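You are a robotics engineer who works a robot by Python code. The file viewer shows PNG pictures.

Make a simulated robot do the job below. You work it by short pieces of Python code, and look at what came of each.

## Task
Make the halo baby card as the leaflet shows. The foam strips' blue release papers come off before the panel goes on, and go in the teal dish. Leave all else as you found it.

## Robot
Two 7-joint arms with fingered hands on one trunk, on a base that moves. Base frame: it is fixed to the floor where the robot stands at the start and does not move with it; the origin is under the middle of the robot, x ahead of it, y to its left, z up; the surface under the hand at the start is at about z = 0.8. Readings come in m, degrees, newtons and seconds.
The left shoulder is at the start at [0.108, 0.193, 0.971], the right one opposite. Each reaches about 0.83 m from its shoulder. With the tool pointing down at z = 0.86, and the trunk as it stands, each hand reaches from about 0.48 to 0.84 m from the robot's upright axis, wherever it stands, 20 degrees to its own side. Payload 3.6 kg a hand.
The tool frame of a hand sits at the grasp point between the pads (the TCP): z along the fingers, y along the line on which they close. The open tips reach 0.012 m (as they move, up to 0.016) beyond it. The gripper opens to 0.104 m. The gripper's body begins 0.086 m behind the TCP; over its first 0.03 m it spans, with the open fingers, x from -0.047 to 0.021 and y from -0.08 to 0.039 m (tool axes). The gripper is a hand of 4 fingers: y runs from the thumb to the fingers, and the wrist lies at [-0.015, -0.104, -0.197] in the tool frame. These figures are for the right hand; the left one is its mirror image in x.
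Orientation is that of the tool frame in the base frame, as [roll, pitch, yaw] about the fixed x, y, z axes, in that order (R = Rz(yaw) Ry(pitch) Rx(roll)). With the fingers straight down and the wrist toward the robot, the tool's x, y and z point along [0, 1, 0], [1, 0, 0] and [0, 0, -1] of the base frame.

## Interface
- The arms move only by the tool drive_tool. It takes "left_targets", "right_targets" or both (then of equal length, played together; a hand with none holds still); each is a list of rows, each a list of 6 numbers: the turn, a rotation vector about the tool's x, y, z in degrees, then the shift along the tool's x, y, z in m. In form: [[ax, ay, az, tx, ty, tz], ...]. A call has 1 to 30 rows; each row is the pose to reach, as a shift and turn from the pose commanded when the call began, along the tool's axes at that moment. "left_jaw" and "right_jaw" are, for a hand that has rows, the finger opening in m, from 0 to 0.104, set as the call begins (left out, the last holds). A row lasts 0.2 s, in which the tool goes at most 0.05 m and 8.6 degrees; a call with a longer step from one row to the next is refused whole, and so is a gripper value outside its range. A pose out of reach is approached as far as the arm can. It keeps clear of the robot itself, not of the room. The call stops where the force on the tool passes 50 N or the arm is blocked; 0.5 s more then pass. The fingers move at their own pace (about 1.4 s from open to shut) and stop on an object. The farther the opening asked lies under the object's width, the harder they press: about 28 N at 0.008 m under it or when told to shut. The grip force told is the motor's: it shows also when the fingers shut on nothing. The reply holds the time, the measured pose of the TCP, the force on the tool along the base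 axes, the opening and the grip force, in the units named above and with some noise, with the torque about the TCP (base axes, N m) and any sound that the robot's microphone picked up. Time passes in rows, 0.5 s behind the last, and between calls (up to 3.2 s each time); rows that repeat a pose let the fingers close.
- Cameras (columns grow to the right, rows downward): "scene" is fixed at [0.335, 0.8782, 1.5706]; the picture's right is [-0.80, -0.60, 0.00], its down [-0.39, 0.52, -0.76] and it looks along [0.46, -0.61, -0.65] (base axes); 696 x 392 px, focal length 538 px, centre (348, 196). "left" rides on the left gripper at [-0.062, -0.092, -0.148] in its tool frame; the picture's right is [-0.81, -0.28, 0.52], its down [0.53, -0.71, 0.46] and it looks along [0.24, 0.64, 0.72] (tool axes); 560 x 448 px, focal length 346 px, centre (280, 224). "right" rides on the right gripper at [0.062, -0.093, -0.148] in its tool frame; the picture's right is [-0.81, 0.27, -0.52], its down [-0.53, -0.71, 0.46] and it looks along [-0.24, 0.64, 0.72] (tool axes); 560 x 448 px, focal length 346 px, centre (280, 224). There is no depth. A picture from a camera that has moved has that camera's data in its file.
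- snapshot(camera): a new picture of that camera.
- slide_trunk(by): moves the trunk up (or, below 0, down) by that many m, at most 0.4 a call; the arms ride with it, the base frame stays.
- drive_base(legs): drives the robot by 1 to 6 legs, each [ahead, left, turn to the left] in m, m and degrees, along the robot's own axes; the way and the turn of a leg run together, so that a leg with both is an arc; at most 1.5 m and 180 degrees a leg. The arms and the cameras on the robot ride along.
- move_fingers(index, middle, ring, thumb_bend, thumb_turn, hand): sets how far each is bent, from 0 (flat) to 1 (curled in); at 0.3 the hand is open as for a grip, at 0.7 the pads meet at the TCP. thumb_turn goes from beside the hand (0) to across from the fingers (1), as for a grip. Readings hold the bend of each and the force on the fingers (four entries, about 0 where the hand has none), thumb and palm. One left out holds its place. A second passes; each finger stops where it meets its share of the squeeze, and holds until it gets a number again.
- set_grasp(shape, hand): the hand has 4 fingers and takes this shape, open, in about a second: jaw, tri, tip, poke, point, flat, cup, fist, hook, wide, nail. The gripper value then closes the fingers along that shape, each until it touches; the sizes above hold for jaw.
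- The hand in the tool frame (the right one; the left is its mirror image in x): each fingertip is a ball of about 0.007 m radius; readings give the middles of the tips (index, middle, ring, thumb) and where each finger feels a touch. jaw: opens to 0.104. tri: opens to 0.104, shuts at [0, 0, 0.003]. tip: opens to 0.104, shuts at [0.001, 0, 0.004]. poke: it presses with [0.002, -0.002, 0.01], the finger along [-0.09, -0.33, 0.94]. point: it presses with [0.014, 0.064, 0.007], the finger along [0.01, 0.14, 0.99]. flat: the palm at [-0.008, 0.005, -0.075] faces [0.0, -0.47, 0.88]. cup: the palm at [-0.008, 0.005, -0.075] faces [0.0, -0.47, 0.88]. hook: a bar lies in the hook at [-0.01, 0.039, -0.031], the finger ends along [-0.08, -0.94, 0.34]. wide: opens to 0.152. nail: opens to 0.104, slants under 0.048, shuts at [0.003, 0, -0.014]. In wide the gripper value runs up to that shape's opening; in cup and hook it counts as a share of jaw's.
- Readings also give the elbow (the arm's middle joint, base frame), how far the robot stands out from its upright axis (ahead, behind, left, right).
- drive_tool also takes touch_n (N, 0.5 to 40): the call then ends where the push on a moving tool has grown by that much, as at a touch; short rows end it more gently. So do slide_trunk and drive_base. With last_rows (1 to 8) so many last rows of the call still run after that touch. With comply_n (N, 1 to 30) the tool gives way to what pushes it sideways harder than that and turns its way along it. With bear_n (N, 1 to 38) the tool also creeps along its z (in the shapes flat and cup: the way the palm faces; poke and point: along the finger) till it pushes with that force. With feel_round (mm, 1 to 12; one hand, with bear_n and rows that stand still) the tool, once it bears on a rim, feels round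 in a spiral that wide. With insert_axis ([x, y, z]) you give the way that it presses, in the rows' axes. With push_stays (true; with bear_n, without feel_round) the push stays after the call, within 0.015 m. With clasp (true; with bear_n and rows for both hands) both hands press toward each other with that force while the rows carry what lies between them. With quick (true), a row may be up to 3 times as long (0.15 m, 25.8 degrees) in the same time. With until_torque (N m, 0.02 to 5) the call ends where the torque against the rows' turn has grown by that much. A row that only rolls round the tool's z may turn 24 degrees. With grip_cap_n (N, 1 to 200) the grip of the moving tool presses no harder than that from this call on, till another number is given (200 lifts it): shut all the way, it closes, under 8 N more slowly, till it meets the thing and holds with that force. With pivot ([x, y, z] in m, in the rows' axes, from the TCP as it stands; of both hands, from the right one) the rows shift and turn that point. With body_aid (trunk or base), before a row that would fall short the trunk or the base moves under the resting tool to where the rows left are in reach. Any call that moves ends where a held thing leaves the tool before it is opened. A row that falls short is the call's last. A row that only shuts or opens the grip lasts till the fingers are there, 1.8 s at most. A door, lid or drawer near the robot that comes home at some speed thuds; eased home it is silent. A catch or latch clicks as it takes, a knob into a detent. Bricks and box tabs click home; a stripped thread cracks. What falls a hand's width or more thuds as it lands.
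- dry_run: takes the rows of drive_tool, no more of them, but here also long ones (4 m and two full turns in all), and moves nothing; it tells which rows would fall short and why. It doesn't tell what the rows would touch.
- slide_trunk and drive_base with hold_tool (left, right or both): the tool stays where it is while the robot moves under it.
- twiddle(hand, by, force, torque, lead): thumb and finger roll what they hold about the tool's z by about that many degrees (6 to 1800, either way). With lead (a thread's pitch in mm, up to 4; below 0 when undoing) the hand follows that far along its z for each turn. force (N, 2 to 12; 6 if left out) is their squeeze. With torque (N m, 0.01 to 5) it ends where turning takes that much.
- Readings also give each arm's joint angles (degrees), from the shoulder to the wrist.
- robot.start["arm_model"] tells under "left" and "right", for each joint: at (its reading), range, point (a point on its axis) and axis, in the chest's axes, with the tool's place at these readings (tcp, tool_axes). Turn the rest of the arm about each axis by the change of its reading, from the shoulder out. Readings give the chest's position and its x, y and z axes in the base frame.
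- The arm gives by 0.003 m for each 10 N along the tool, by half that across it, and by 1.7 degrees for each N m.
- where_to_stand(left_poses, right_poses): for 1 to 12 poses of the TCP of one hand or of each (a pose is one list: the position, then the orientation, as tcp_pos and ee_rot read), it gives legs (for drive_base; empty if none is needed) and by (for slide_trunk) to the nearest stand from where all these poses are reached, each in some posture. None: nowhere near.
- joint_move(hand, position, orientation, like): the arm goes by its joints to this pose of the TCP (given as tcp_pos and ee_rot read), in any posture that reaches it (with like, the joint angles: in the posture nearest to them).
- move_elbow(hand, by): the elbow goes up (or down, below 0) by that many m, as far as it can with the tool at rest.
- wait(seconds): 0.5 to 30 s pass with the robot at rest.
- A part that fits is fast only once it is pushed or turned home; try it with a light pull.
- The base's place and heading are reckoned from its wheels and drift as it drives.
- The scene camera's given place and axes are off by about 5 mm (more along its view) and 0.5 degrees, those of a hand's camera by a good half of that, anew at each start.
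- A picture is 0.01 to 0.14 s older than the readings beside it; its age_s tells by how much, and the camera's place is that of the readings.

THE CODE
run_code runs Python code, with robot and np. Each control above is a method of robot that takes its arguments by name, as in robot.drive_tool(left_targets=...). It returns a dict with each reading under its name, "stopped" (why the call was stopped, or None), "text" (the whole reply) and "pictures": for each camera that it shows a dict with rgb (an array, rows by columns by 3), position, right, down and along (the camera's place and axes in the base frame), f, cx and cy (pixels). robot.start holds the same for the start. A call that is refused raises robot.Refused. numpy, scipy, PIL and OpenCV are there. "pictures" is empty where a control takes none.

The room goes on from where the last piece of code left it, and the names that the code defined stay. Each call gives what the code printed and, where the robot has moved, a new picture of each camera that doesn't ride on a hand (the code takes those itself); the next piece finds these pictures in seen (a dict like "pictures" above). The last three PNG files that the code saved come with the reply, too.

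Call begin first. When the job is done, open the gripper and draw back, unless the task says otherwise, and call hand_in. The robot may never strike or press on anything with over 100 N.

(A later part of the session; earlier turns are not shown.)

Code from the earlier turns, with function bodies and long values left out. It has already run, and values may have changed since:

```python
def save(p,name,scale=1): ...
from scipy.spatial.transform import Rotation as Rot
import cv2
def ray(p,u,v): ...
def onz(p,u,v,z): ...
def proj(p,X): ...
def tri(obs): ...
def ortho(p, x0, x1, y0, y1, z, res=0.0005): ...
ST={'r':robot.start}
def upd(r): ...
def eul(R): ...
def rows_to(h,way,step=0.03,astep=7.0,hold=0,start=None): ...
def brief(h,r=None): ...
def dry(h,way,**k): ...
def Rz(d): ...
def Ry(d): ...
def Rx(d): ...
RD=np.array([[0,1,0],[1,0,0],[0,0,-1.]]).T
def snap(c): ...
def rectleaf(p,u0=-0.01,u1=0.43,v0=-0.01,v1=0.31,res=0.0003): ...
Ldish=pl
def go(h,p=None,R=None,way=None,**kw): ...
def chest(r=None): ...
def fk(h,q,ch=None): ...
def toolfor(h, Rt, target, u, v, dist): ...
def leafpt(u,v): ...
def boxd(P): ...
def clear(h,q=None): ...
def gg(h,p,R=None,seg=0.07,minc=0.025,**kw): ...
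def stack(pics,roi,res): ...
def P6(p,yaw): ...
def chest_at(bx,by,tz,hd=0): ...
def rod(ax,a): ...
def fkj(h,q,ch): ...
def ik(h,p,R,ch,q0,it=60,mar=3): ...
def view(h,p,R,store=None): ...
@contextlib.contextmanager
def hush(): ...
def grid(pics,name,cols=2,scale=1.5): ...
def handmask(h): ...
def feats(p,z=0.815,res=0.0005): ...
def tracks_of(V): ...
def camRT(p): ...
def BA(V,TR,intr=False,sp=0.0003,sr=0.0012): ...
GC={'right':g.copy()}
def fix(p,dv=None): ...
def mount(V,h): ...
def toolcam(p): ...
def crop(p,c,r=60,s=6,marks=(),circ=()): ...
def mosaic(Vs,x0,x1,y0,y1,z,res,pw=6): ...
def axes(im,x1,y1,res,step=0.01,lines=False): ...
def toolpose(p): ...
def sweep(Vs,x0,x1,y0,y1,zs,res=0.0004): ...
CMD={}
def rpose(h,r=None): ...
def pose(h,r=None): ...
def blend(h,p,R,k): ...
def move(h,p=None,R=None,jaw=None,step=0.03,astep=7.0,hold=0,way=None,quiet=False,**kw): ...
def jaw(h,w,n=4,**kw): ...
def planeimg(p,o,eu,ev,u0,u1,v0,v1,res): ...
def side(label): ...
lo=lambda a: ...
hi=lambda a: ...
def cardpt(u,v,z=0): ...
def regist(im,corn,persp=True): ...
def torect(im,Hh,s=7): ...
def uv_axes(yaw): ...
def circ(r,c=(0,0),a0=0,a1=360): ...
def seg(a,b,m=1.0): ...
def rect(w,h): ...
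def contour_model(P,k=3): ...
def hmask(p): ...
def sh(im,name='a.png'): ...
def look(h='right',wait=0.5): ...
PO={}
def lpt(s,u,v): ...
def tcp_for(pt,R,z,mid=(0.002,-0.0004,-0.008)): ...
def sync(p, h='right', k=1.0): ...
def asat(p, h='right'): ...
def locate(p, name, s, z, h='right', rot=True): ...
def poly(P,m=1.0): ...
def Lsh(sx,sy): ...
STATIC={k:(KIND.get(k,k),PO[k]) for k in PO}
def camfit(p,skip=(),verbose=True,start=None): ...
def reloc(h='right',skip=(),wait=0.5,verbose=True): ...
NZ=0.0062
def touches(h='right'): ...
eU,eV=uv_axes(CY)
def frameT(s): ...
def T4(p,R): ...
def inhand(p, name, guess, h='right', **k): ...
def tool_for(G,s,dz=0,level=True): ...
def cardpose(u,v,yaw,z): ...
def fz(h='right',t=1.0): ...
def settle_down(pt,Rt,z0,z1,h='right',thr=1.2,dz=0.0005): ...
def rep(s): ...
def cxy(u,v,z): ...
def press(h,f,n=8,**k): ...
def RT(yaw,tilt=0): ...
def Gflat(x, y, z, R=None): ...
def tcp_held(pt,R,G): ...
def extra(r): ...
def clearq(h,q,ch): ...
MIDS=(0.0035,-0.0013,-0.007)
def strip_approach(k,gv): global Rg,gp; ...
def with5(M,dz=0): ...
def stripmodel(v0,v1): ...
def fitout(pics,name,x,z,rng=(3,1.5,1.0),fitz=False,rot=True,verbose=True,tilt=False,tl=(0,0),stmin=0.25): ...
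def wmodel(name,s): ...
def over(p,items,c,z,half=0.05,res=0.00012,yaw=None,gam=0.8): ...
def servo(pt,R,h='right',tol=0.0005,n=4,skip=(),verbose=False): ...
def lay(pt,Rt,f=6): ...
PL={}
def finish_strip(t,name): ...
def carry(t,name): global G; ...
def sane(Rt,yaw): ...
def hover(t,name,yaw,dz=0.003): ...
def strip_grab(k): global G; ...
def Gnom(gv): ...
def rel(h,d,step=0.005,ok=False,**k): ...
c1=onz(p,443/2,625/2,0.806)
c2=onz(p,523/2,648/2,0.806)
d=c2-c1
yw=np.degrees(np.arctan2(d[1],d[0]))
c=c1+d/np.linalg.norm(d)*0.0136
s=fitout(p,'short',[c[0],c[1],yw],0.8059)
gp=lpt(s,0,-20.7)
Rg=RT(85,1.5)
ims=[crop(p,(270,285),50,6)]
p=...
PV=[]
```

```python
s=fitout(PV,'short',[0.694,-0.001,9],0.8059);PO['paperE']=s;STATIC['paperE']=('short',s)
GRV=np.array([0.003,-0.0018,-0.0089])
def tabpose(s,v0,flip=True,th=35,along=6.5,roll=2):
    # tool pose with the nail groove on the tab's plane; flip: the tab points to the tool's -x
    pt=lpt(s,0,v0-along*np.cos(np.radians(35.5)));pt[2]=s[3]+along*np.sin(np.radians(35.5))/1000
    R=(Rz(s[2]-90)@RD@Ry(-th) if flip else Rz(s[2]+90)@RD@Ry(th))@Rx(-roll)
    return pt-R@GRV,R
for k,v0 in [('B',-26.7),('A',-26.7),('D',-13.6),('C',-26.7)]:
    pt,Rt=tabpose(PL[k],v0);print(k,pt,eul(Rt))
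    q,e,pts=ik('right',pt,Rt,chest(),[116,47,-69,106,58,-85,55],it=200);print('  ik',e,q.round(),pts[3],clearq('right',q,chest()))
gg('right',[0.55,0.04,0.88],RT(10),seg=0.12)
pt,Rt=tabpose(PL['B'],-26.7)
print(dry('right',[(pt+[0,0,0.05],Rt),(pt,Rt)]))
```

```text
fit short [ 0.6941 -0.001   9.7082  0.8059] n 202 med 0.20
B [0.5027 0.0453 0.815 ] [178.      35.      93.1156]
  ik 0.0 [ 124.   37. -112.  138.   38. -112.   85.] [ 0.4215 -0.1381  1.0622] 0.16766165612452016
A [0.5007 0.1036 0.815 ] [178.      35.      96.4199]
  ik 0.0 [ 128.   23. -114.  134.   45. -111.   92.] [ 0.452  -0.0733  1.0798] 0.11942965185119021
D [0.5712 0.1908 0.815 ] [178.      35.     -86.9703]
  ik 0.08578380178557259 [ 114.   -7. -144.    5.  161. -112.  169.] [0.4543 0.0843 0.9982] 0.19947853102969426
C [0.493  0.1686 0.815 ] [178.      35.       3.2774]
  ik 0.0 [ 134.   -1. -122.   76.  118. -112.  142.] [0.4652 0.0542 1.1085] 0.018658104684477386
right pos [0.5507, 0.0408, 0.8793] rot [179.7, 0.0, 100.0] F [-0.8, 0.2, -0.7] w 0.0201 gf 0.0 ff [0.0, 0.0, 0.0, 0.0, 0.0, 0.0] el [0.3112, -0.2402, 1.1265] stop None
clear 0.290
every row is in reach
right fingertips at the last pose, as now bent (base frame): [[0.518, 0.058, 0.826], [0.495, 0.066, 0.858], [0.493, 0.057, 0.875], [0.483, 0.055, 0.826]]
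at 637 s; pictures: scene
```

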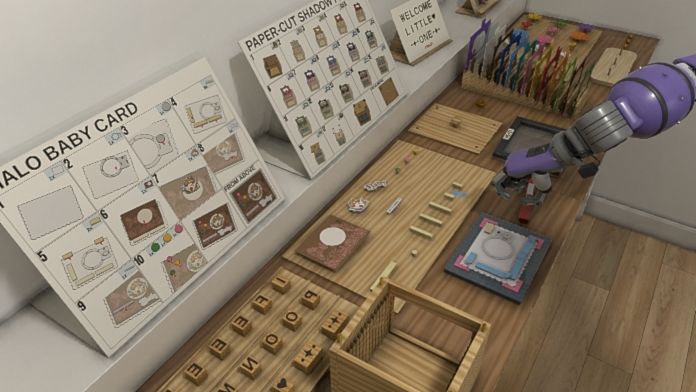

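```python
print('white legs',onz(Ldish,265/2,718/2,0),onz(Ldish,390/2,815/2,0))
print('dish corners',[onz(Ldish,u/2,v/2,0.812) for u,v in [(648,598),(775,625),(740,775),(612,700)]])
cands={'B':tabpose(PL['B'],-26.7),'A':tabpose(PL['A'],-26.7),'Df':tabpose(PL['D'],-13.6),'Dn':tabpose(PL['D'],-13.6,False,25),'Cf':tabpose(PL['C'],-26.7),'Cn':tabpose(PL['C'],-26.7,False,25),
 'Ef':tabpose(PO['paperE'],-13.6),'En':tabpose(PO['paperE'],-13.6,False,25),
 'd0':(np.array([0.474,0.674,0.835]),RT(10)),'d45':(np.array([0.474,0.674,0.835]),RT(45)),'d45t':(np.array([0.474,0.674,0.835]),RT(45)@Ry(-25))}
for bx,by,tz in [(0.07,0.45,0.1),(0.07,0.45,0.2),(0.03,0.5,0.2),(0.07,0.55,0.2),(0.1,0.5,0.25)]:
    ch=chest_at(bx,by,tz);o=[]
    for k,(pp,RR) in cands.items():
        best=None
        for sd in [[116,47,-69,106,58,-85,55],[125,20,-110,110,50,-90,90],[110,30,-90,100,90,-60,-60]]:
            q,e,pts=ik('right',pp,RR,ch,sd,it=100);c=clearq('right',q,ch)
            if best is None or (e,-c)<best[:2]: best=(e,-c)
        o.append('%s e%d c%d'%(k,best[0]*1000,-best[1]*1000))
    print(bx,by,tz,' | '.join(o))
```

```text
white legs [-0.1197  2.1621  0.    ] [-0.0761  1.5842  0.    ]
dish corners [array([0.5213, 0.7359, 0.812 ]), array([0.5392, 0.6299, 0.812 ]), array([0.434, 0.614, 0.812]), array([0.4357, 0.7279, 0.812 ])]
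0.07 0.45 0.1 B e0 c167 | A e7 c118 | Df e0 c194 | Dn e0 c188 | Cf e0 c18 | Cn e0 c198 | Ef e13 c120 | En e113 c225 | d0 e0 c14 | d45 e0 c6 | d45t e0 c23
0.07 0.45 0.2 B e0 c167 | A e0 c119 | Df e0 c193 | Dn e0 c188 | Cf e0 c18 | Cn e0 c198 | Ef e47 c141 | En e149 c228 | d0 e0 c27 | d45 e0 c9 | d45t e0 c33
0.03 0.5 0.2 B e0 c167 | A e0 c119 | Df e39 c161 | Dn e0 c188 | Cf e0 c18 | Cn e0 c198 | Ef e92 c121 | En e194 c252 | d0 e0 c31 | d45 e0 c9 | d45t e0 c41
0.07 0.55 0.2 B e0 c167 | A e0 c119 | Df e42 c146 | Dn e0 c188 | Cf e0 c18 | Cn e0 c198 | Ef e76 c103 | En e191 c184 | d0 e0 c28 | d45 e0 c10 | d45t e0 c38
0.1 0.5 0.25 B e0 c167 | A e0 c119 | Df e11 c153 | Dn e0 c188 | Cf e0 c18 | Cn e0 c198 | Ef e56 c148 | En e153 c222 | d0 e0 c31 | d45 e0 c9 | d45t e0 c41
at 637 s; pictures: none, as the robot has not moved
```

```python
OFF=[np.eye(3),np.zeros(3)]   # map <- odometry
_fix0=fix
def fix(p,dv=None):
    if p.get('fixed') or p['cam'] not in GC: return p
    q=_fix0(p,dv);q.update(position=OFF[0]@q['position']+OFF[1],right=OFF[0]@q['right'],down=OFF[0]@q['down'],along=OFF[0]@q['along']);return q
def rpose(h,r=None):
    r=r or ST['r']
    return OFF[0]@np.array(r[h+'_tcp_pos'],float)+OFF[1],OFF[0]@Rot.from_euler('xyz',r[h+'_ee_rot'],degrees=True).as_matrix()
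def chest(r=None):
    r=r or ST['r']
    return OFF[0]@np.array(r['chest position'])+OFF[1],OFF[0]@np.array(r['chest axes']).T
def coarse(p,rng=0.012):
    W,N=[np.vstack(x) for x in zip(*[wmodel(*STATIC[k]) for k in STATIC])]
    im=np.sqrt(p['rgb'].astype(np.float32));gm=np.sqrt((cv2.Sobel(im,cv2.CV_32F,1,0)**2+cv2.Sobel(im,cv2.CV_32F,0,1)**2).sum(2));gm=cv2.GaussianBlur(np.minimum(gm,8),(0,0),1.2);gm[hmask(p)>0]=0
    W=W[(W-p['position'])@p['along']>0.05];best=[]
    for dx in np.arange(-rng,rng+1e-6,0.001):
        for dy in np.arange(-rng,rng+1e-6,0.001):
            q=proj(p,W-[dx,dy,0]).astype(np.float32);best.append((cv2.remap(gm,q[None,:,0]-0.5,q[None,:,1]-0.5,cv2.INTER_LINEAR).sum(),dx,dy))
    _,dx,dy=max(best);return np.array([dx,dy,0])
def register(views):
    ds=[];ys=[];cs=[]
    for pp,RR in views:
        with hush(): assert gg('right',pp,RR,seg=0.1)
        p=look();d=coarse(p);q=camfit(dict(p,position=p['position']+d),verbose=False);q=camfit(q,verbose=False)
        dR=Rot.from_matrix(camRT(q)[0]@camRT(p)[0].T).as_rotvec(degrees=True);print('coarse',d,'fine',((q['position']-p['position'])*1000).round(1),dR.round(2))
        ds.append(q['position']-p['position']);ys.append(dR[2]);cs.append(p['position'])
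    d=np.mean(ds,0);d[2]=0;Rr=Rz(np.mean(ys));c=np.mean(cs,0);c[2]=0
    OFF[1]=Rr@(OFF[1]-c)+c+d;OFF[0]=Rr@OFF[0];CMD.clear();print('OFF',OFF[1],eul(OFF[0]));return reloc()
def drive(dx,dy):
    r=upd(robot.drive_base(legs=[[float(dx),float(dy),0]]));CMD.clear();print(r['robot x, y, heading'],r['stopped']);return r
gg('right',[0.55,-0.03,0.97],RT(10),seg=0.12)
r=upd(robot.slide_trunk(by=0.07));CMD.clear();brief('left');print(r['trunk travel left (down, up)'])
drive(0,0.23)
p=register([([0.57,0.06,0.92],RT(10)),([0.58,0.09,0.88],RT(50))])
```

```text
right pos [0.5502, -0.0293, 0.9682] rot [-179.8, 0.0, 100.0] F [0.1, -0.4, -0.8] w 0.0201 gf 0.1 ff [0.0, 0.1, 0.0, 0.0, 0.0, 0.0] el [0.2501, -0.266, 1.1133] stop None
clear 0.379
left pos [0.3006, 0.8595, 1.1494] rot [179.8, -0.2, 145.0] F [-0.1, 0.2, 0.2] w 0.1037 gf 0.1 ff [0.1, 0.1, 0.0, 0.0, 0.0, 0.1] el [-0.0146, 0.6624, 1.2401] stop None
[-0.372, 0.164]
[0.0687, 0.4471, -0.2] None
coarse [ 0.    -0.003  0.   ] fine [-0.2 -2.4 -1. ] [-0.02 -0.04 -0.22]
coarse [ 0.001 -0.003  0.   ] fine [ 0.6 -2.3 -0.5] [-0.08 -0.02 -0.18]
OFF [-0.0001 -0.0007  0.    ] [ 0.      0.     -0.2039]
camfit n 2212 d [-1.19 -0.29  0.22  0.46  0.06 -0.42] sd [0.14 0.17 0.14] tool [0.5791 0.0855 0.8795] cmd [0.5797 0.0859 0.8799]
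at 650 s; pictures: scene
```

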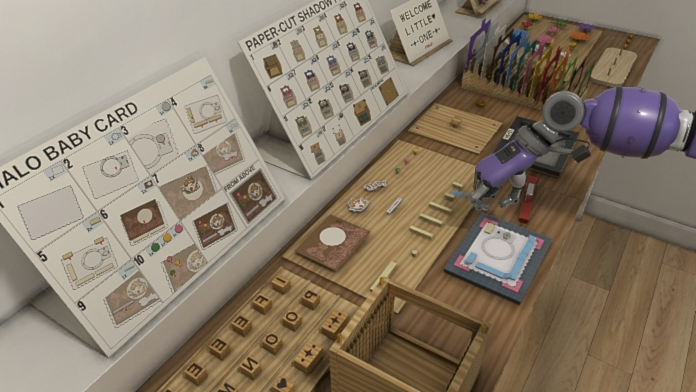

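```python
Rc_=RT(15)@Ry(-30)
ok=gg('right',[0.52,0.15,1.03],Rc_,seg=0.08);print(ST['r']['right_joint angles'])
ok=ok and gg('right',[0.50,0.42,1.04],Rc_,seg=0.07);print(ST['r']['right_joint angles'])
ok=ok and gg('right',[0.485,0.675,1.02],Rc_,seg=0.07);print(ST['r']['right_joint angles'])
ok=ok and gg('right',[0.485,0.675,0.90],Rc_,seg=0.03);print(ST['r']['right_joint angles'])
p=look();save(p,'a.png',2);brief('left')
```

```text
right pos [0.5206, 0.1528, 1.0299] rot [-179.9, 29.8, 105.6] F [-1.1, -0.5, -0.5] w 0.0201 gf 0.1 ff [0.1, 0.0, 0.1, 0.0, 0.0, 0.0] el [0.2677, -0.0354, 1.1118] stop None
clear 0.200
[97.2, 70.5, -49.6, 138.9, 53.0, -99.1, 30.0]
right pos [0.4982, 0.4224, 1.0403] rot [-179.9, 30.1, 105.3] F [0.6, -0.2, 0.5] w 0.0201 gf 0.1 ff [0.0, 0.1, 0.0, 0.1, 0.0, 0.0] el [0.4362, 0.197, 1.2449] stop None
clear 0.133
[139.1, 15.8, -91.0, 124.7, 69.2, -109.7, 77.4]
NOT MOVED: right hand would fall short: row 6, 7 (row 6: the arm would meet the robot's body; short by 0.021 m and 0.0 degrees; no clear posture reaches the last pose from here; it does with the base 0.071 m ahead and 0.071 to the left; it does with the tool turned by [29.0, 8.0, 0.0] degrees about the base axes; with body_aid the robot looks for a place from which the rows are in reach)
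[139.1, 15.8, -91.0, 124.7, 69.2, -109.7, 77.4]
[139.1, 15.8, -91.0, 124.7, 69.2, -109.7, 77.4]
left pos [0.2998, 1.0856, 1.1505] rot [179.7, -0.2, 145.2] F [-0.8, 0.0, -0.5] w 0.1037 gf 0.1 ff [0.0, 0.0, 0.1, 0.1, 0.0, 0.0] el [-0.0114, 0.8901, 1.2422] stop None
at 657 s; pictures: scene, a.png
```

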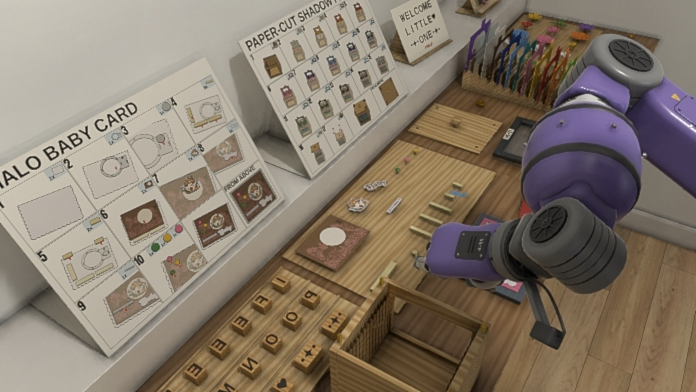

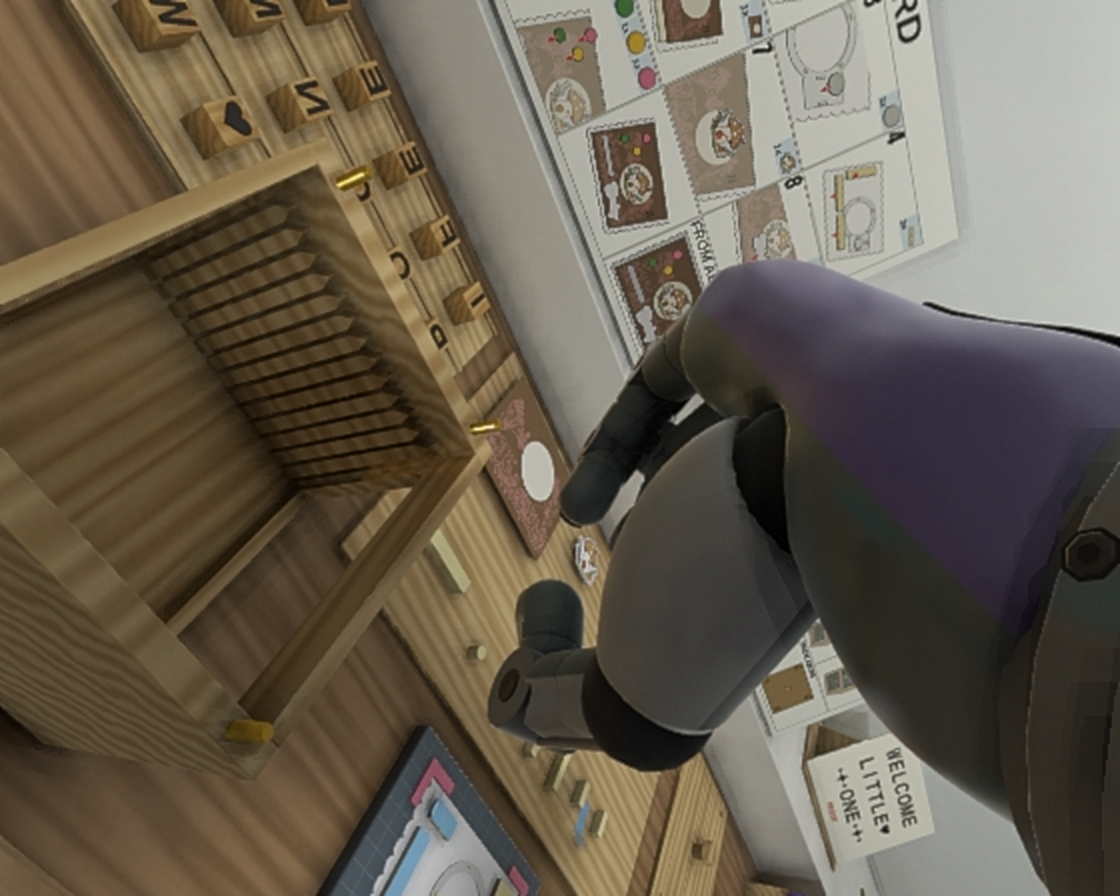

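```python
for nm,RR in [('15',RT(15)),('30',RT(30)),('15t',RT(15)@Ry(-12)),('45',RT(45))]:
    print(nm,dry('right',[([0.485,0.675,1.02],RR),([0.485,0.675,0.84],RR)]).split('\n')[0])
ok=gg('right',[0.487,0.68,1.02],RT(20),seg=0.07);print(ST['r']['right_joint angles'])
ok=ok and gg('right',[0.487,0.68,0.90],RT(20),seg=0.03);print(ST['r']['right_joint angles'])
p=look();save(p,'a.png',2)
```

```text
15 every row is in reach
30 every row is in reach
15t every row is in reach
45 every row is in reach
right pos [0.4836, 0.6829, 1.0199] rot [180.0, 0.1, 110.3] F [-0.1, -0.5, -0.2] w 0.0201 gf 0.0 ff [0.0, 0.0, 0.0, 0.1, 0.0, 0.0] el [0.4348, 0.3457, 1.2184] stop None
clear 0.157
[133.8, -11.9, -88.1, 92.0, 66.9, -85.0, 85.7]
right pos [0.4849, 0.6824, 0.9008] rot [180.0, 0.0, 110.3] F [0.5, -0.4, -0.6] w 0.0201 gf 0.2 ff [0.0, 0.0, 0.1, 0.1, 0.0, 0.0] el [0.4393, 0.3485, 1.1087] stop None
clear 0.069
[113.2, -12.2, -93.3, 92.8, 46.5, -85.7, 87.0]
at 666 s; pictures: scene, a.png
```

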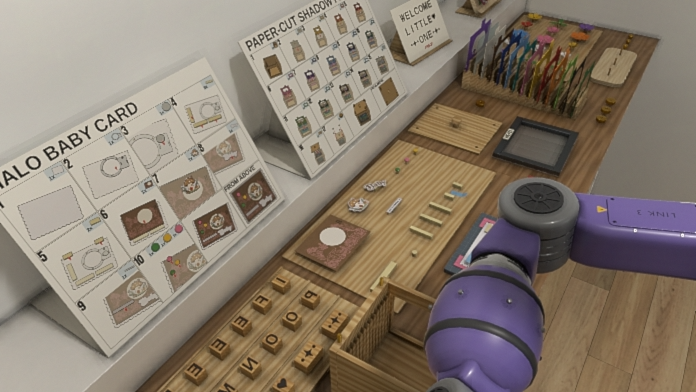

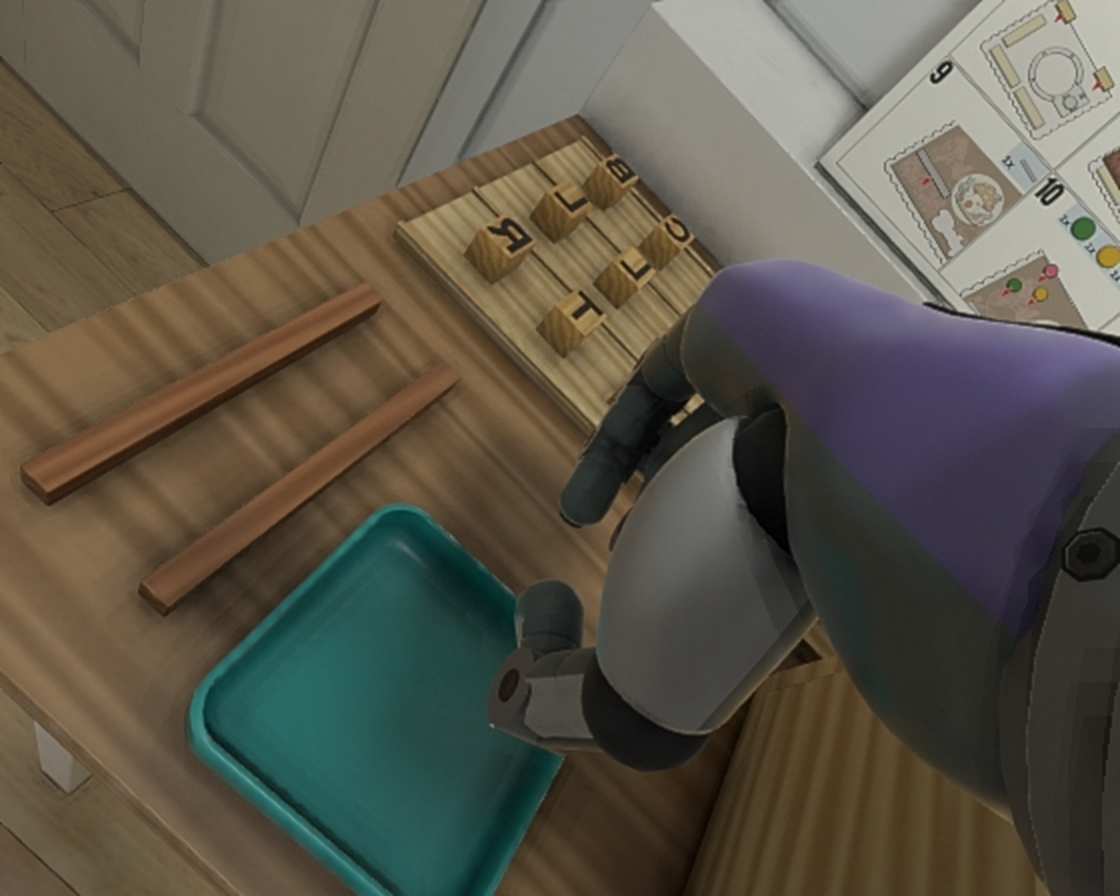

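```python
pd1=p
for z in (0.812,0.818,0.824): print(z,onz(pd1,398/2,505/2,z),onz(Ldish,650/2,598/2,z))
sh(axes(ortho(pd1,0.40,0.58,0.58,0.78,0.816,0.0003),0.58,0.78,0.0003,0.02),'a.png')
ok=gg('right',[0.485,0.68,0.845],RT(20),seg=0.02,minc=0.02);print(ST['r']['right_joint angles'])
save(snap('scene'),'b.png',2)
```

```text
0.812 [0.5199 0.7285 0.812 ] [0.5219 0.7342 0.812 ]
0.818 [0.5163 0.7278 0.818 ] [0.5213 0.7307 0.818 ]
0.824 [0.5127 0.7272 0.824 ] [0.5206 0.7273 0.824 ]
HALT clear 0.009058359091666704
right pos [0.4839, 0.6826, 0.8455] rot [180.0, 0.0, 110.3] F [0.5, 0.0, -0.5] w 0.0201 gf 0.1 ff [0.0, 0.0, 0.0, 0.0, 0.0, 0.1] el [0.4262, 0.3465, 1.0458] stop None
[100.7, -11.9, -93.0, 90.1, 34.7, -86.1, 82.9]
at 668 s; pictures: scene, a.png, b.png
```

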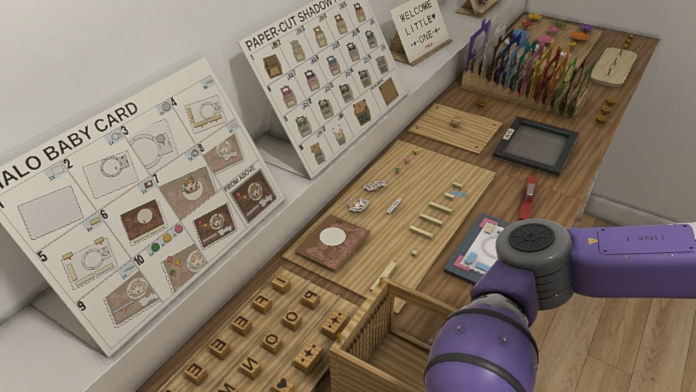

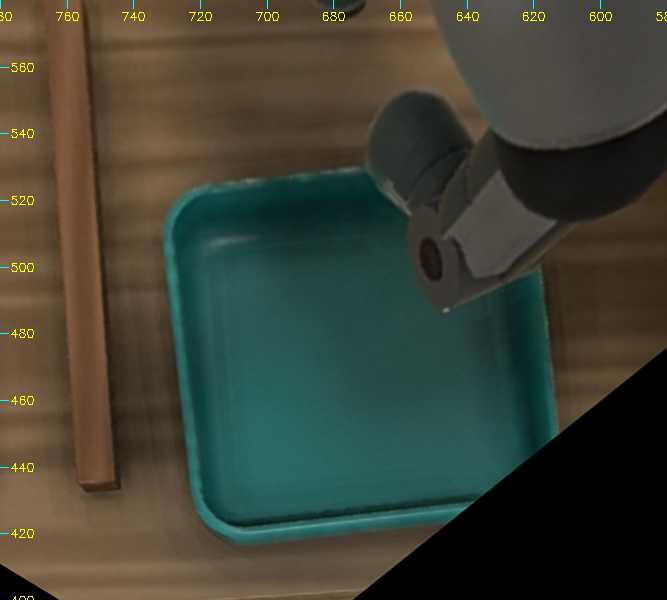

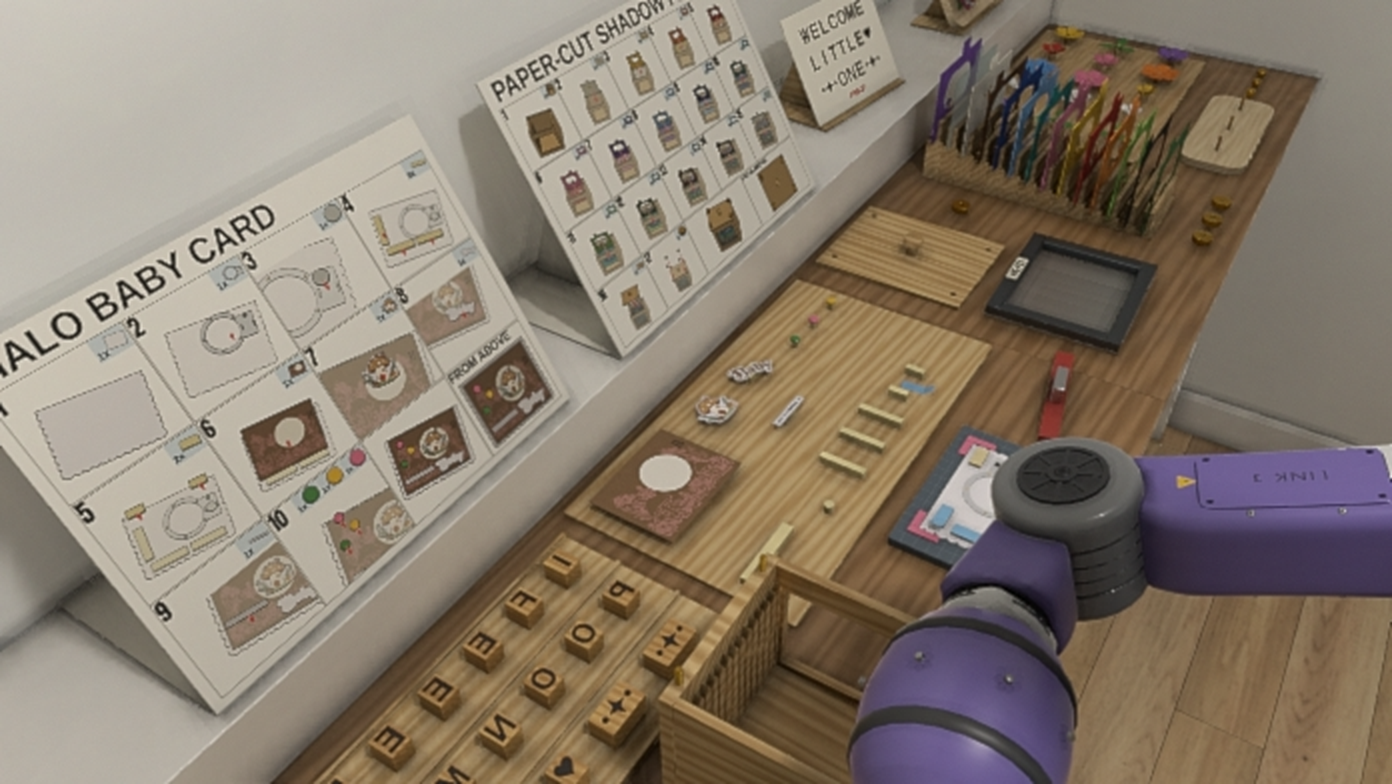

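```python
DISH=np.array([0.475,0.670])
move('right',[0.485,0.68,0.88],RT(20),step=0.01,quiet=True)
r=upd(robot.move_elbow(hand='right',by=0.04));print(r['right_elbow'],clear('right'),r['right_joint angles'])
assert gg('right',[0.485,0.68,1.02],RT(20),seg=0.07)
assert gg('right',[0.52,0.15,1.03],RT(15),seg=0.1)
def tab_approach(k,v0,flip=True,th=35,s=None,along=6.5):
    global pt,Rt
    s=PL[k] if s is None else s
    pt,Rt=tabpose(s,v0,flip,th,along)
    assert gg('right',pt+[0,0,0.05],Rt,seg=0.1)
    jaw('right',0.019)
    move('right',pt+[0,0,0.025],Rt,step=0.008,quiet=True);p=reloc()
    r=move('right',pt+[0,0,0.008],Rt,step=0.004,quiet=True);p=reloc(verbose=False);touches()
    return p
p=tab_approach('B',-26.7);save(p,'a.png',2)
```

```text
[0.4433, 0.3475, 1.103] 0.05384036849146566 [112.1, -12.3, -95.7, 92.7, 45.1, -84.2, 88.4]
right pos [0.4859, 0.6811, 1.0207] rot [-180.0, 0.0, 110.3] F [0.1, -0.1, 1.2] w 0.0201 gf 0.0 ff [0.0, 0.0, 0.0, 0.0, 0.0, 0.0] el [0.4353, 0.3419, 1.2122] stop None
clear 0.158
right pos [0.5195, 0.1526, 1.0307] rot [180.0, -0.1, 105.5] F [-0.5, 0.1, -0.3] w 0.0201 gf 0.0 ff [0.0, 0.0, 0.0, 0.0, 0.0, 0.0] el [0.1912, -0.0571, 1.1647] stop None
clear 0.254
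right pos [0.5018, 0.0476, 0.867] rot [177.9, 35.1, 93.3] F [-0.8, 0.0, 0.0] w 0.0201 gf 0.1 ff [0.0, 0.0, 0.1, 0.0, 0.1, 0.0] el [0.1963, -0.0544, 1.1295] stop None
clear 0.179
camfit n 1666 d [ 0.78 -0.4  -1.42 -0.06 -1.07  0.19] sd [0.1  0.14 0.15] tool [0.5016 0.0448 0.8397] cmd [0.5025 0.0452 0.8402]
w 0.0202 gf 0.1 ff [0.0, 0.0, 0.0, 0.1, 0.1, 0.0] touch None tips [[0.0029, 0.0164, -0.0138], [0.003, -0.0158, -0.0151]] F [-1.1, 0.5, -0.4] None
at 686 s; pictures: scene, a.png
```

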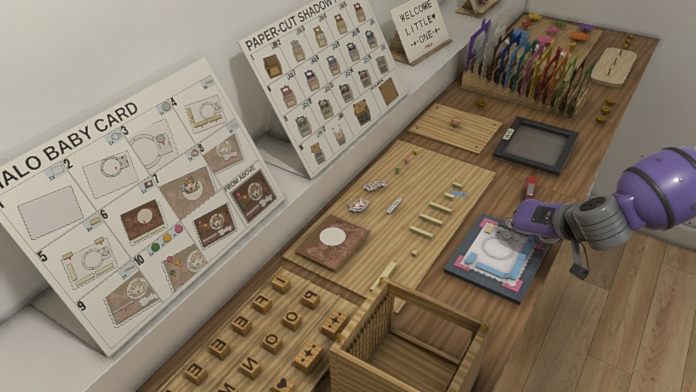

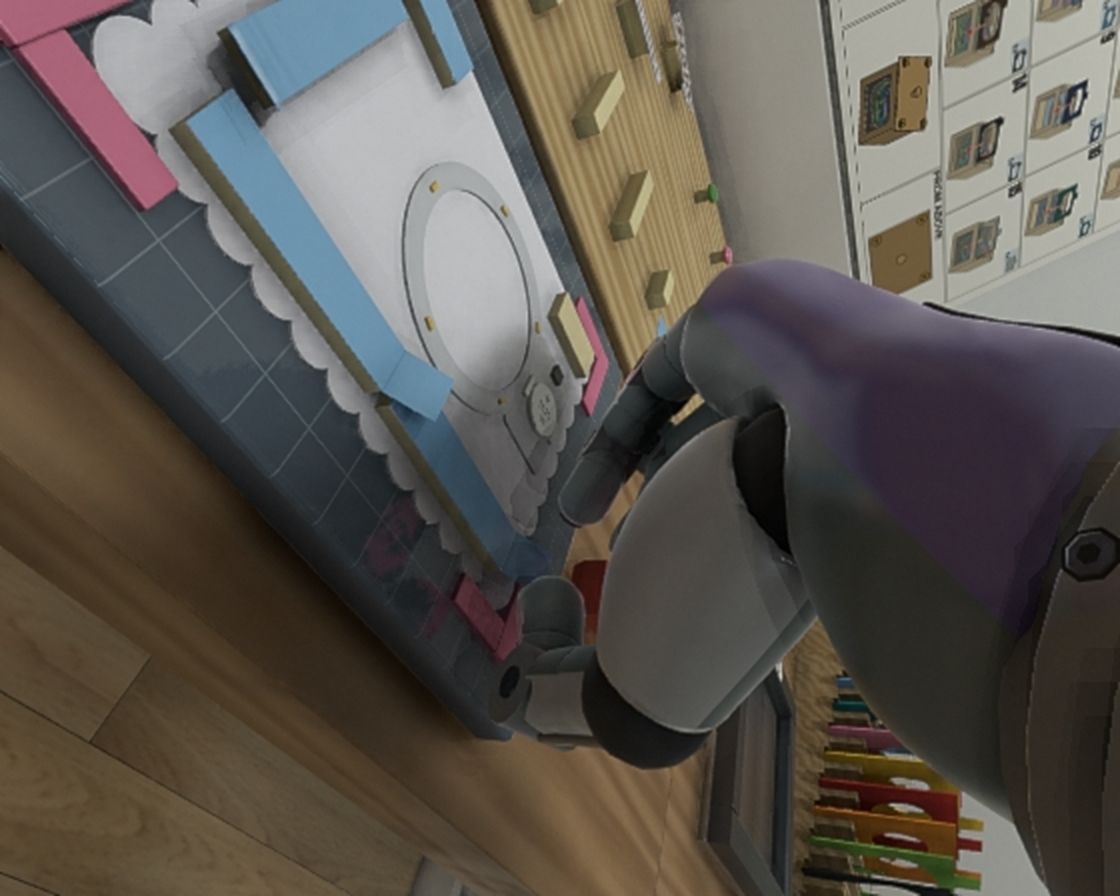

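```python
def cr(p,r=75,s=4,c=(255,270)):
    im=crop(p,c,r,s);return np.clip(255*(im/255.)**0.6,0,255).astype(np.uint8)
p=servo(pt,Rt,tol=0.0004);touches();ims=[cr(p)]
jaw('right',0.0,n=10,grip_cap_n=1.5);touches();p=look(wait=0);ims.append(cr(p))
for i in range(4):
    r=rel('right',[0,0,0.001],ok=True);touches();print(extra(r)[1:]);p=look(wait=0);ims.append(cr(p))
grid(ims,'a.png',3,1);save(p,'b.png',1.6)
```

```text
servo err mm [ 0.36  0.34 -0.2 ] its 0
w 0.0202 gf 0.0 ff [0.1, 0.0, 0.0, 0.1, 0.1, 0.1] touch None tips [[0.0029, 0.0164, -0.0138], [0.003, -0.0158, -0.0151]] F [-0.2, -0.2, -0.4] None
w 0.0056 gf 1.6 ff [2.9, 0.0, 0.0, 0.0, 1.6, 0.0] touch [[0.0019, 0.003, -0.0079], None, None, [0.0036, -0.0084, -0.0087]] tips [[0.0037, 0.0081, -0.0137], [0.0023, -0.0137, -0.0148]] F [0.2, 0.3, 1.6] None
w 0.0056 gf 1.3 ff [2.7, 0.1, 0.0, 0.1, 1.7, 0.0] touch [[0.0026, 0.0036, -0.0079], None, None, [0.0028, -0.0094, -0.0094]] tips [[0.0037, 0.0081, -0.0137], [0.0023, -0.0137, -0.0148]] F [-0.3, -0.2, 0.6] None
[]
w 0.0052 gf 1.5 ff [2.7, 0.1, 0.1, 0.0, 2.3, 0.1] touch [[0.0016, 0.0028, -0.0087], None, None, [0.0059, -0.0093, -0.008]] tips [[0.0037, 0.0081, -0.0137], [0.0023, -0.0137, -0.0148]] F [0.0, 0.4, 1.2] None
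[]
w 0.0052 gf 1.8 ff [2.6, 0.0, 0.0, 0.1, 2.3, 0.0] touch [[0.0017, 0.0033, -0.0088], None, None, [0.0049, -0.0088, -0.0081]] tips [[0.0037, 0.0081, -0.0137], [0.0023, -0.0137, -0.0148]] F [0.3, 0.4, 0.7] None
[]
w 0.0052 gf 1.6 ff [2.7, 0.0, 0.0, 0.0, 2.5, 0.0] touch [[0.002, 0.0028, -0.0096], None, None, [0.0053, -0.009, -0.0074]] tips [[0.0037, 0.0081, -0.0137], [0.0023, -0.0137, -0.0148]] F [-0.2, 0.1, 0.2] None
[]
at 692 s; pictures: scene, a.png, b.png
```

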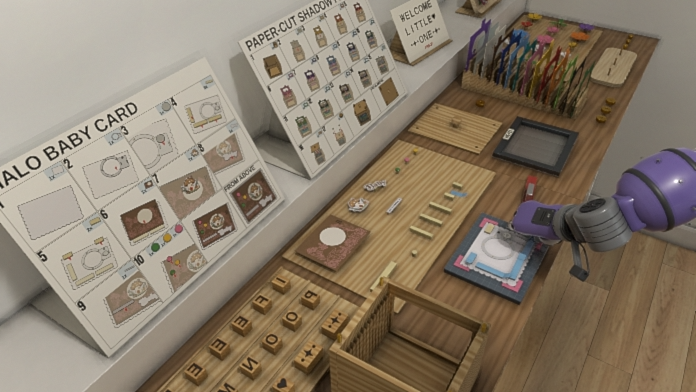

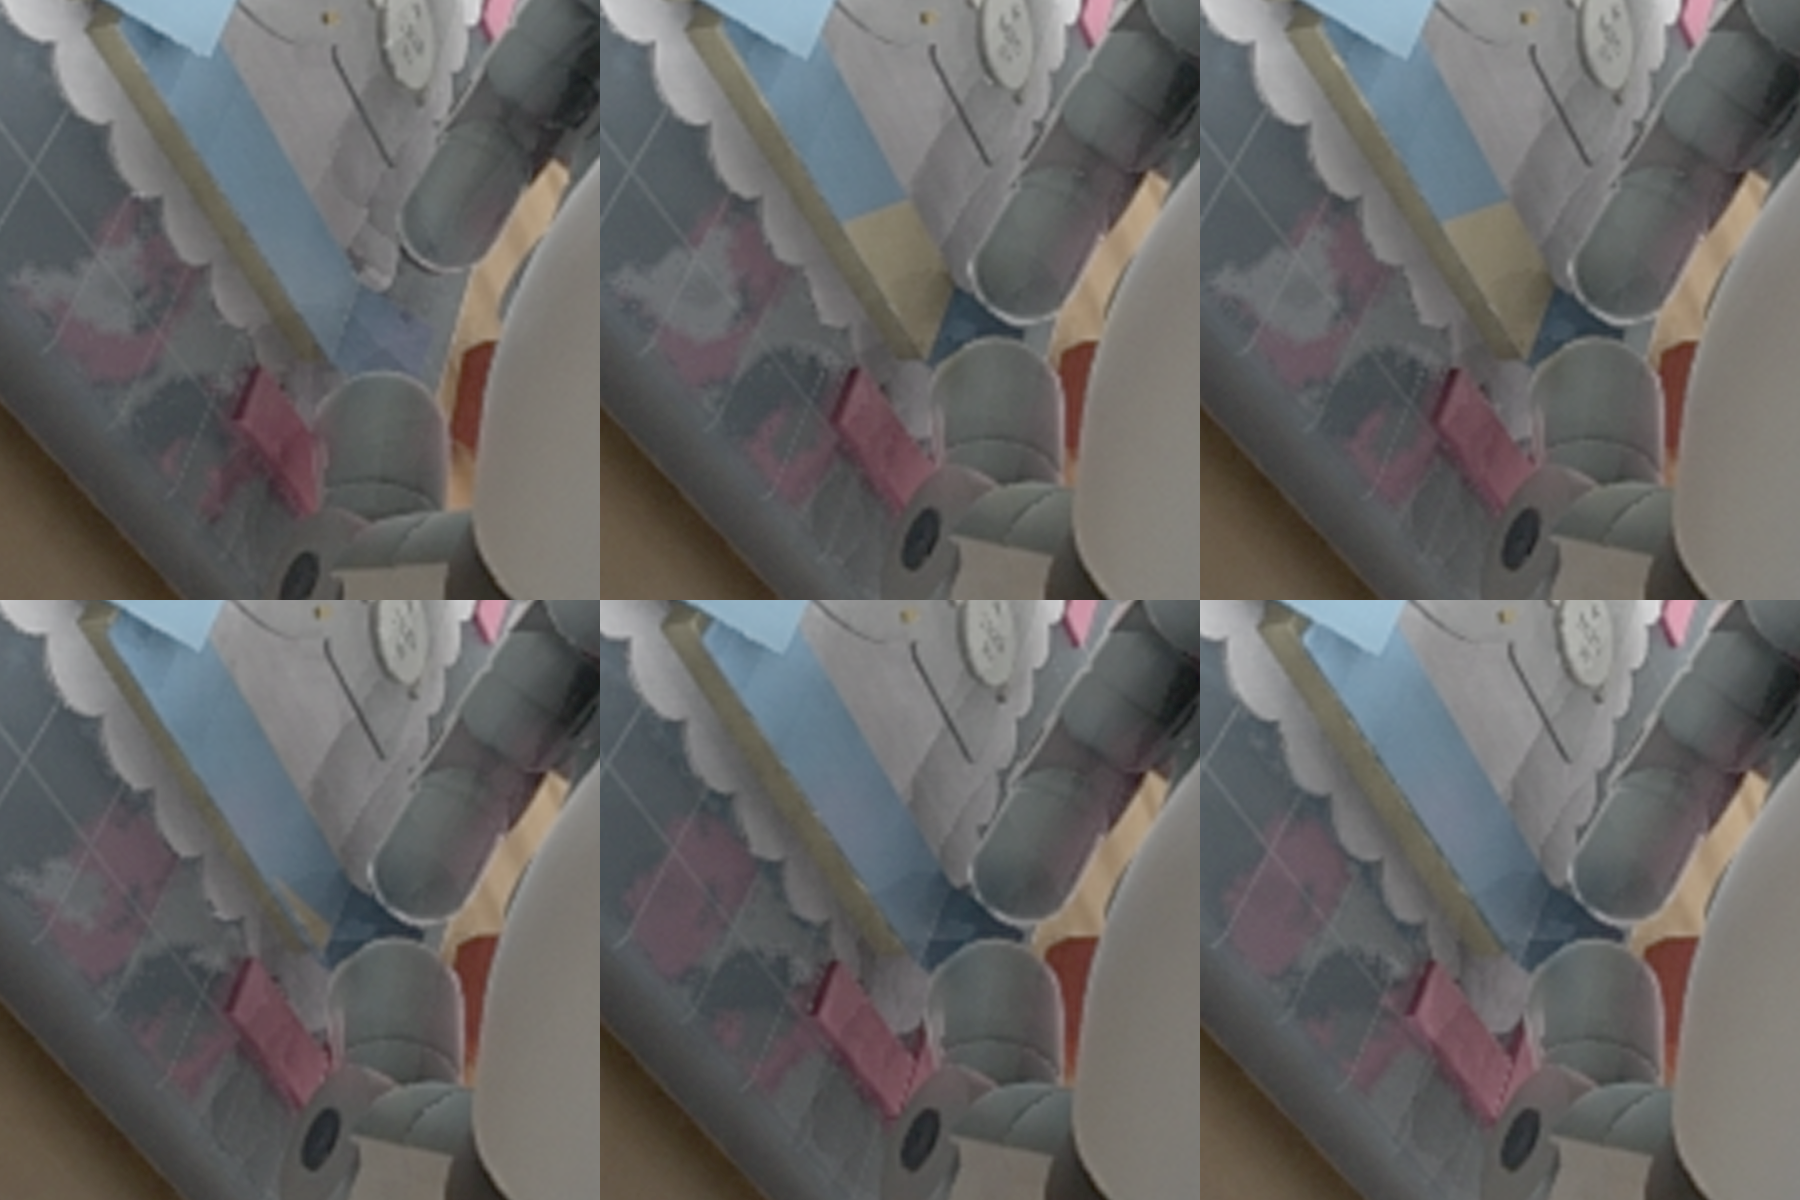

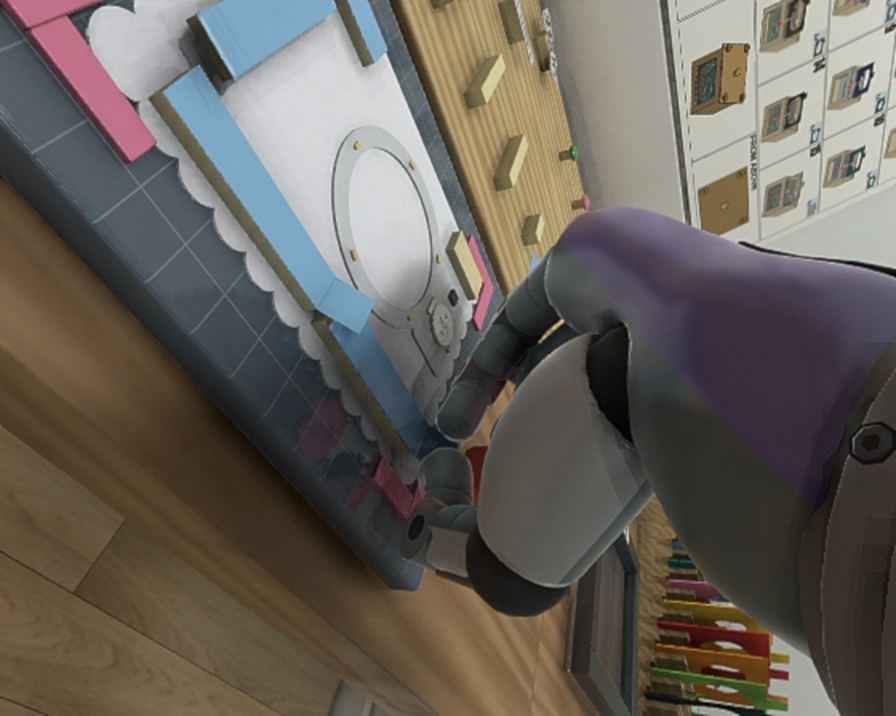

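```python
r=rel('right',eU*0.008+[0,0,0.008],step=0.004,ok=True);touches();print(extra(r)[1:]);ims=[cr(look(wait=0),100,3)]
r=rel('right',eU*0.004+[0,0,0.02],step=0.007,ok=True);touches();print(extra(r)[1:]);ims.append(cr(look(wait=0),100,3))
p=look(wait=2);touches();ims.append(cr(p,100,3))
grid(ims,'a.png',3,1)
```

```text
w 0.0052 gf 1.6 ff [2.7, 0.1, 0.1, 0.0, 2.5, 0.1] touch [[0.0024, 0.0031, -0.009], None, None, [0.005, -0.009, -0.008]] tips [[0.0037, 0.0081, -0.0137], [0.0023, -0.0137, -0.0148]] F [0.0, 0.1, -0.1] None
[]
w 0.0052 gf 1.9 ff [2.8, 0.0, 0.0, 0.0, 2.4, 0.0] touch [[0.0022, 0.0028, -0.0094], None, None, [0.0065, -0.0093, -0.0089]] tips [[0.0037, 0.0081, -0.0137], [0.0023, -0.0137, -0.0148]] F [-0.9, -0.8, 0.4] None
[]
w 0.0052 gf 2.3 ff [2.8, 0.1, 0.1, 0.0, 2.5, 0.1] touch [[0.0017, 0.0025, -0.009], None, None, [0.0046, -0.0084, -0.0079]] tips [[0.0037, 0.0081, -0.0137], [0.0023, -0.0137, -0.0148]] F [-0.1, 0.2, -0.7] None
at 696 s; pictures: scene, a.png
```

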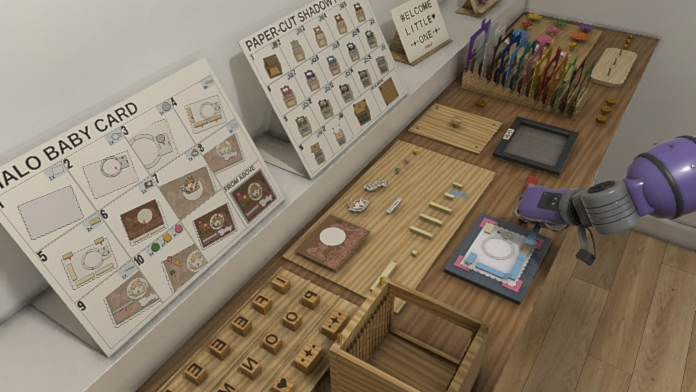

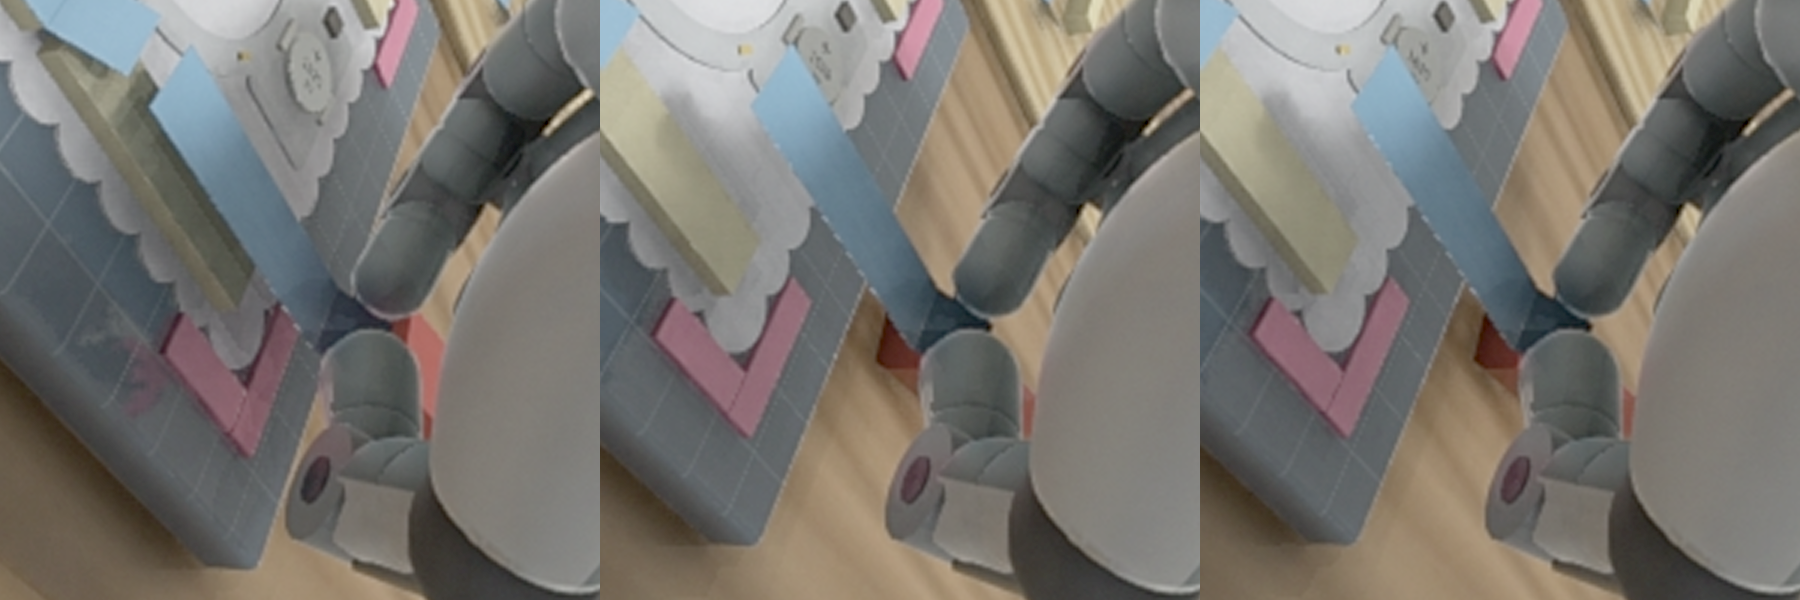

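```python
def held(h='right'):
    r=ST['r'];return r[h+'_grip_width']>0.002 and r[h+'_finger forces'][0]>0.5
def to_dish(off=(0.005,-0.012),Rd=None,zrel=0.85):
    Rd=RT(20)@Ry(-12) if Rd is None else Rd
    pc,Rc=pose('right');a=np.array([0.53,min(pc[1],0.2),1.03]);b=np.array([0.52,0.42,1.04]);c=np.array([DISH[0]+off[0],DISH[1]+off[1],1.02])
    for way in ([(pc+[0,0,0.05],Rc),(a,Rd)],[(b,Rd),(c,Rd)],[([c[0],c[1],0.89],Rd)]):
        r=go('right',way=way,step=0.025,astep=6,quiet=True)
        assert r is not None and not r['stopped'];print('held',held(),'w',r['right_grip_width'],'clear %.3f'%clear('right'));assert held()
    assert gg('right',[c[0],c[1],zrel],Rd,seg=0.02,minc=0.012) or held()
    p=look(wait=0);a=p
    r=jaw('right',0.022,n=5);print(extra(r)[1:]);touches()
    move('right',[c[0],c[1]-0.0,0.92],Rd,step=0.015,quiet=True);p=look()
    grid([a,p],'a.png',2,1.5)
def from_dish():
    pc,Rc=pose('right')
    r=go('right',way=[([pc[0],pc[1],1.03],RT(20)),([0.52,0.42,1.04],RT(15)),([0.53,0.15,1.03],RT(15))],step=0.04,quiet=True);assert r and not r['stopped']
to_dish()
```

```text
held True w 0.0042 clear 0.335
held True w 0.0038 clear 0.156
held True w 0.0038 clear 0.062
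right pos [0.4786, 0.6602, 0.851] rot [179.9, 11.9, 110.0] F [0.4, -0.3, -1.2] w 0.0038 gf 1.3 ff [2.0, 0.0, 0.0, 0.0, 3.1, 0.1] el [0.4185, 0.3618, 1.0536] stop None
clear 0.017
[]
w 0.0215 gf 0.1 ff [0.1, 0.0, 0.0, 0.1, 0.0, 0.1] touch None tips [[0.0028, 0.018, -0.0134], [0.0019, -0.0196, -0.0151]] F [0.0, -0.5, -0.6] None
at 710 s; pictures: scene, a.png
```

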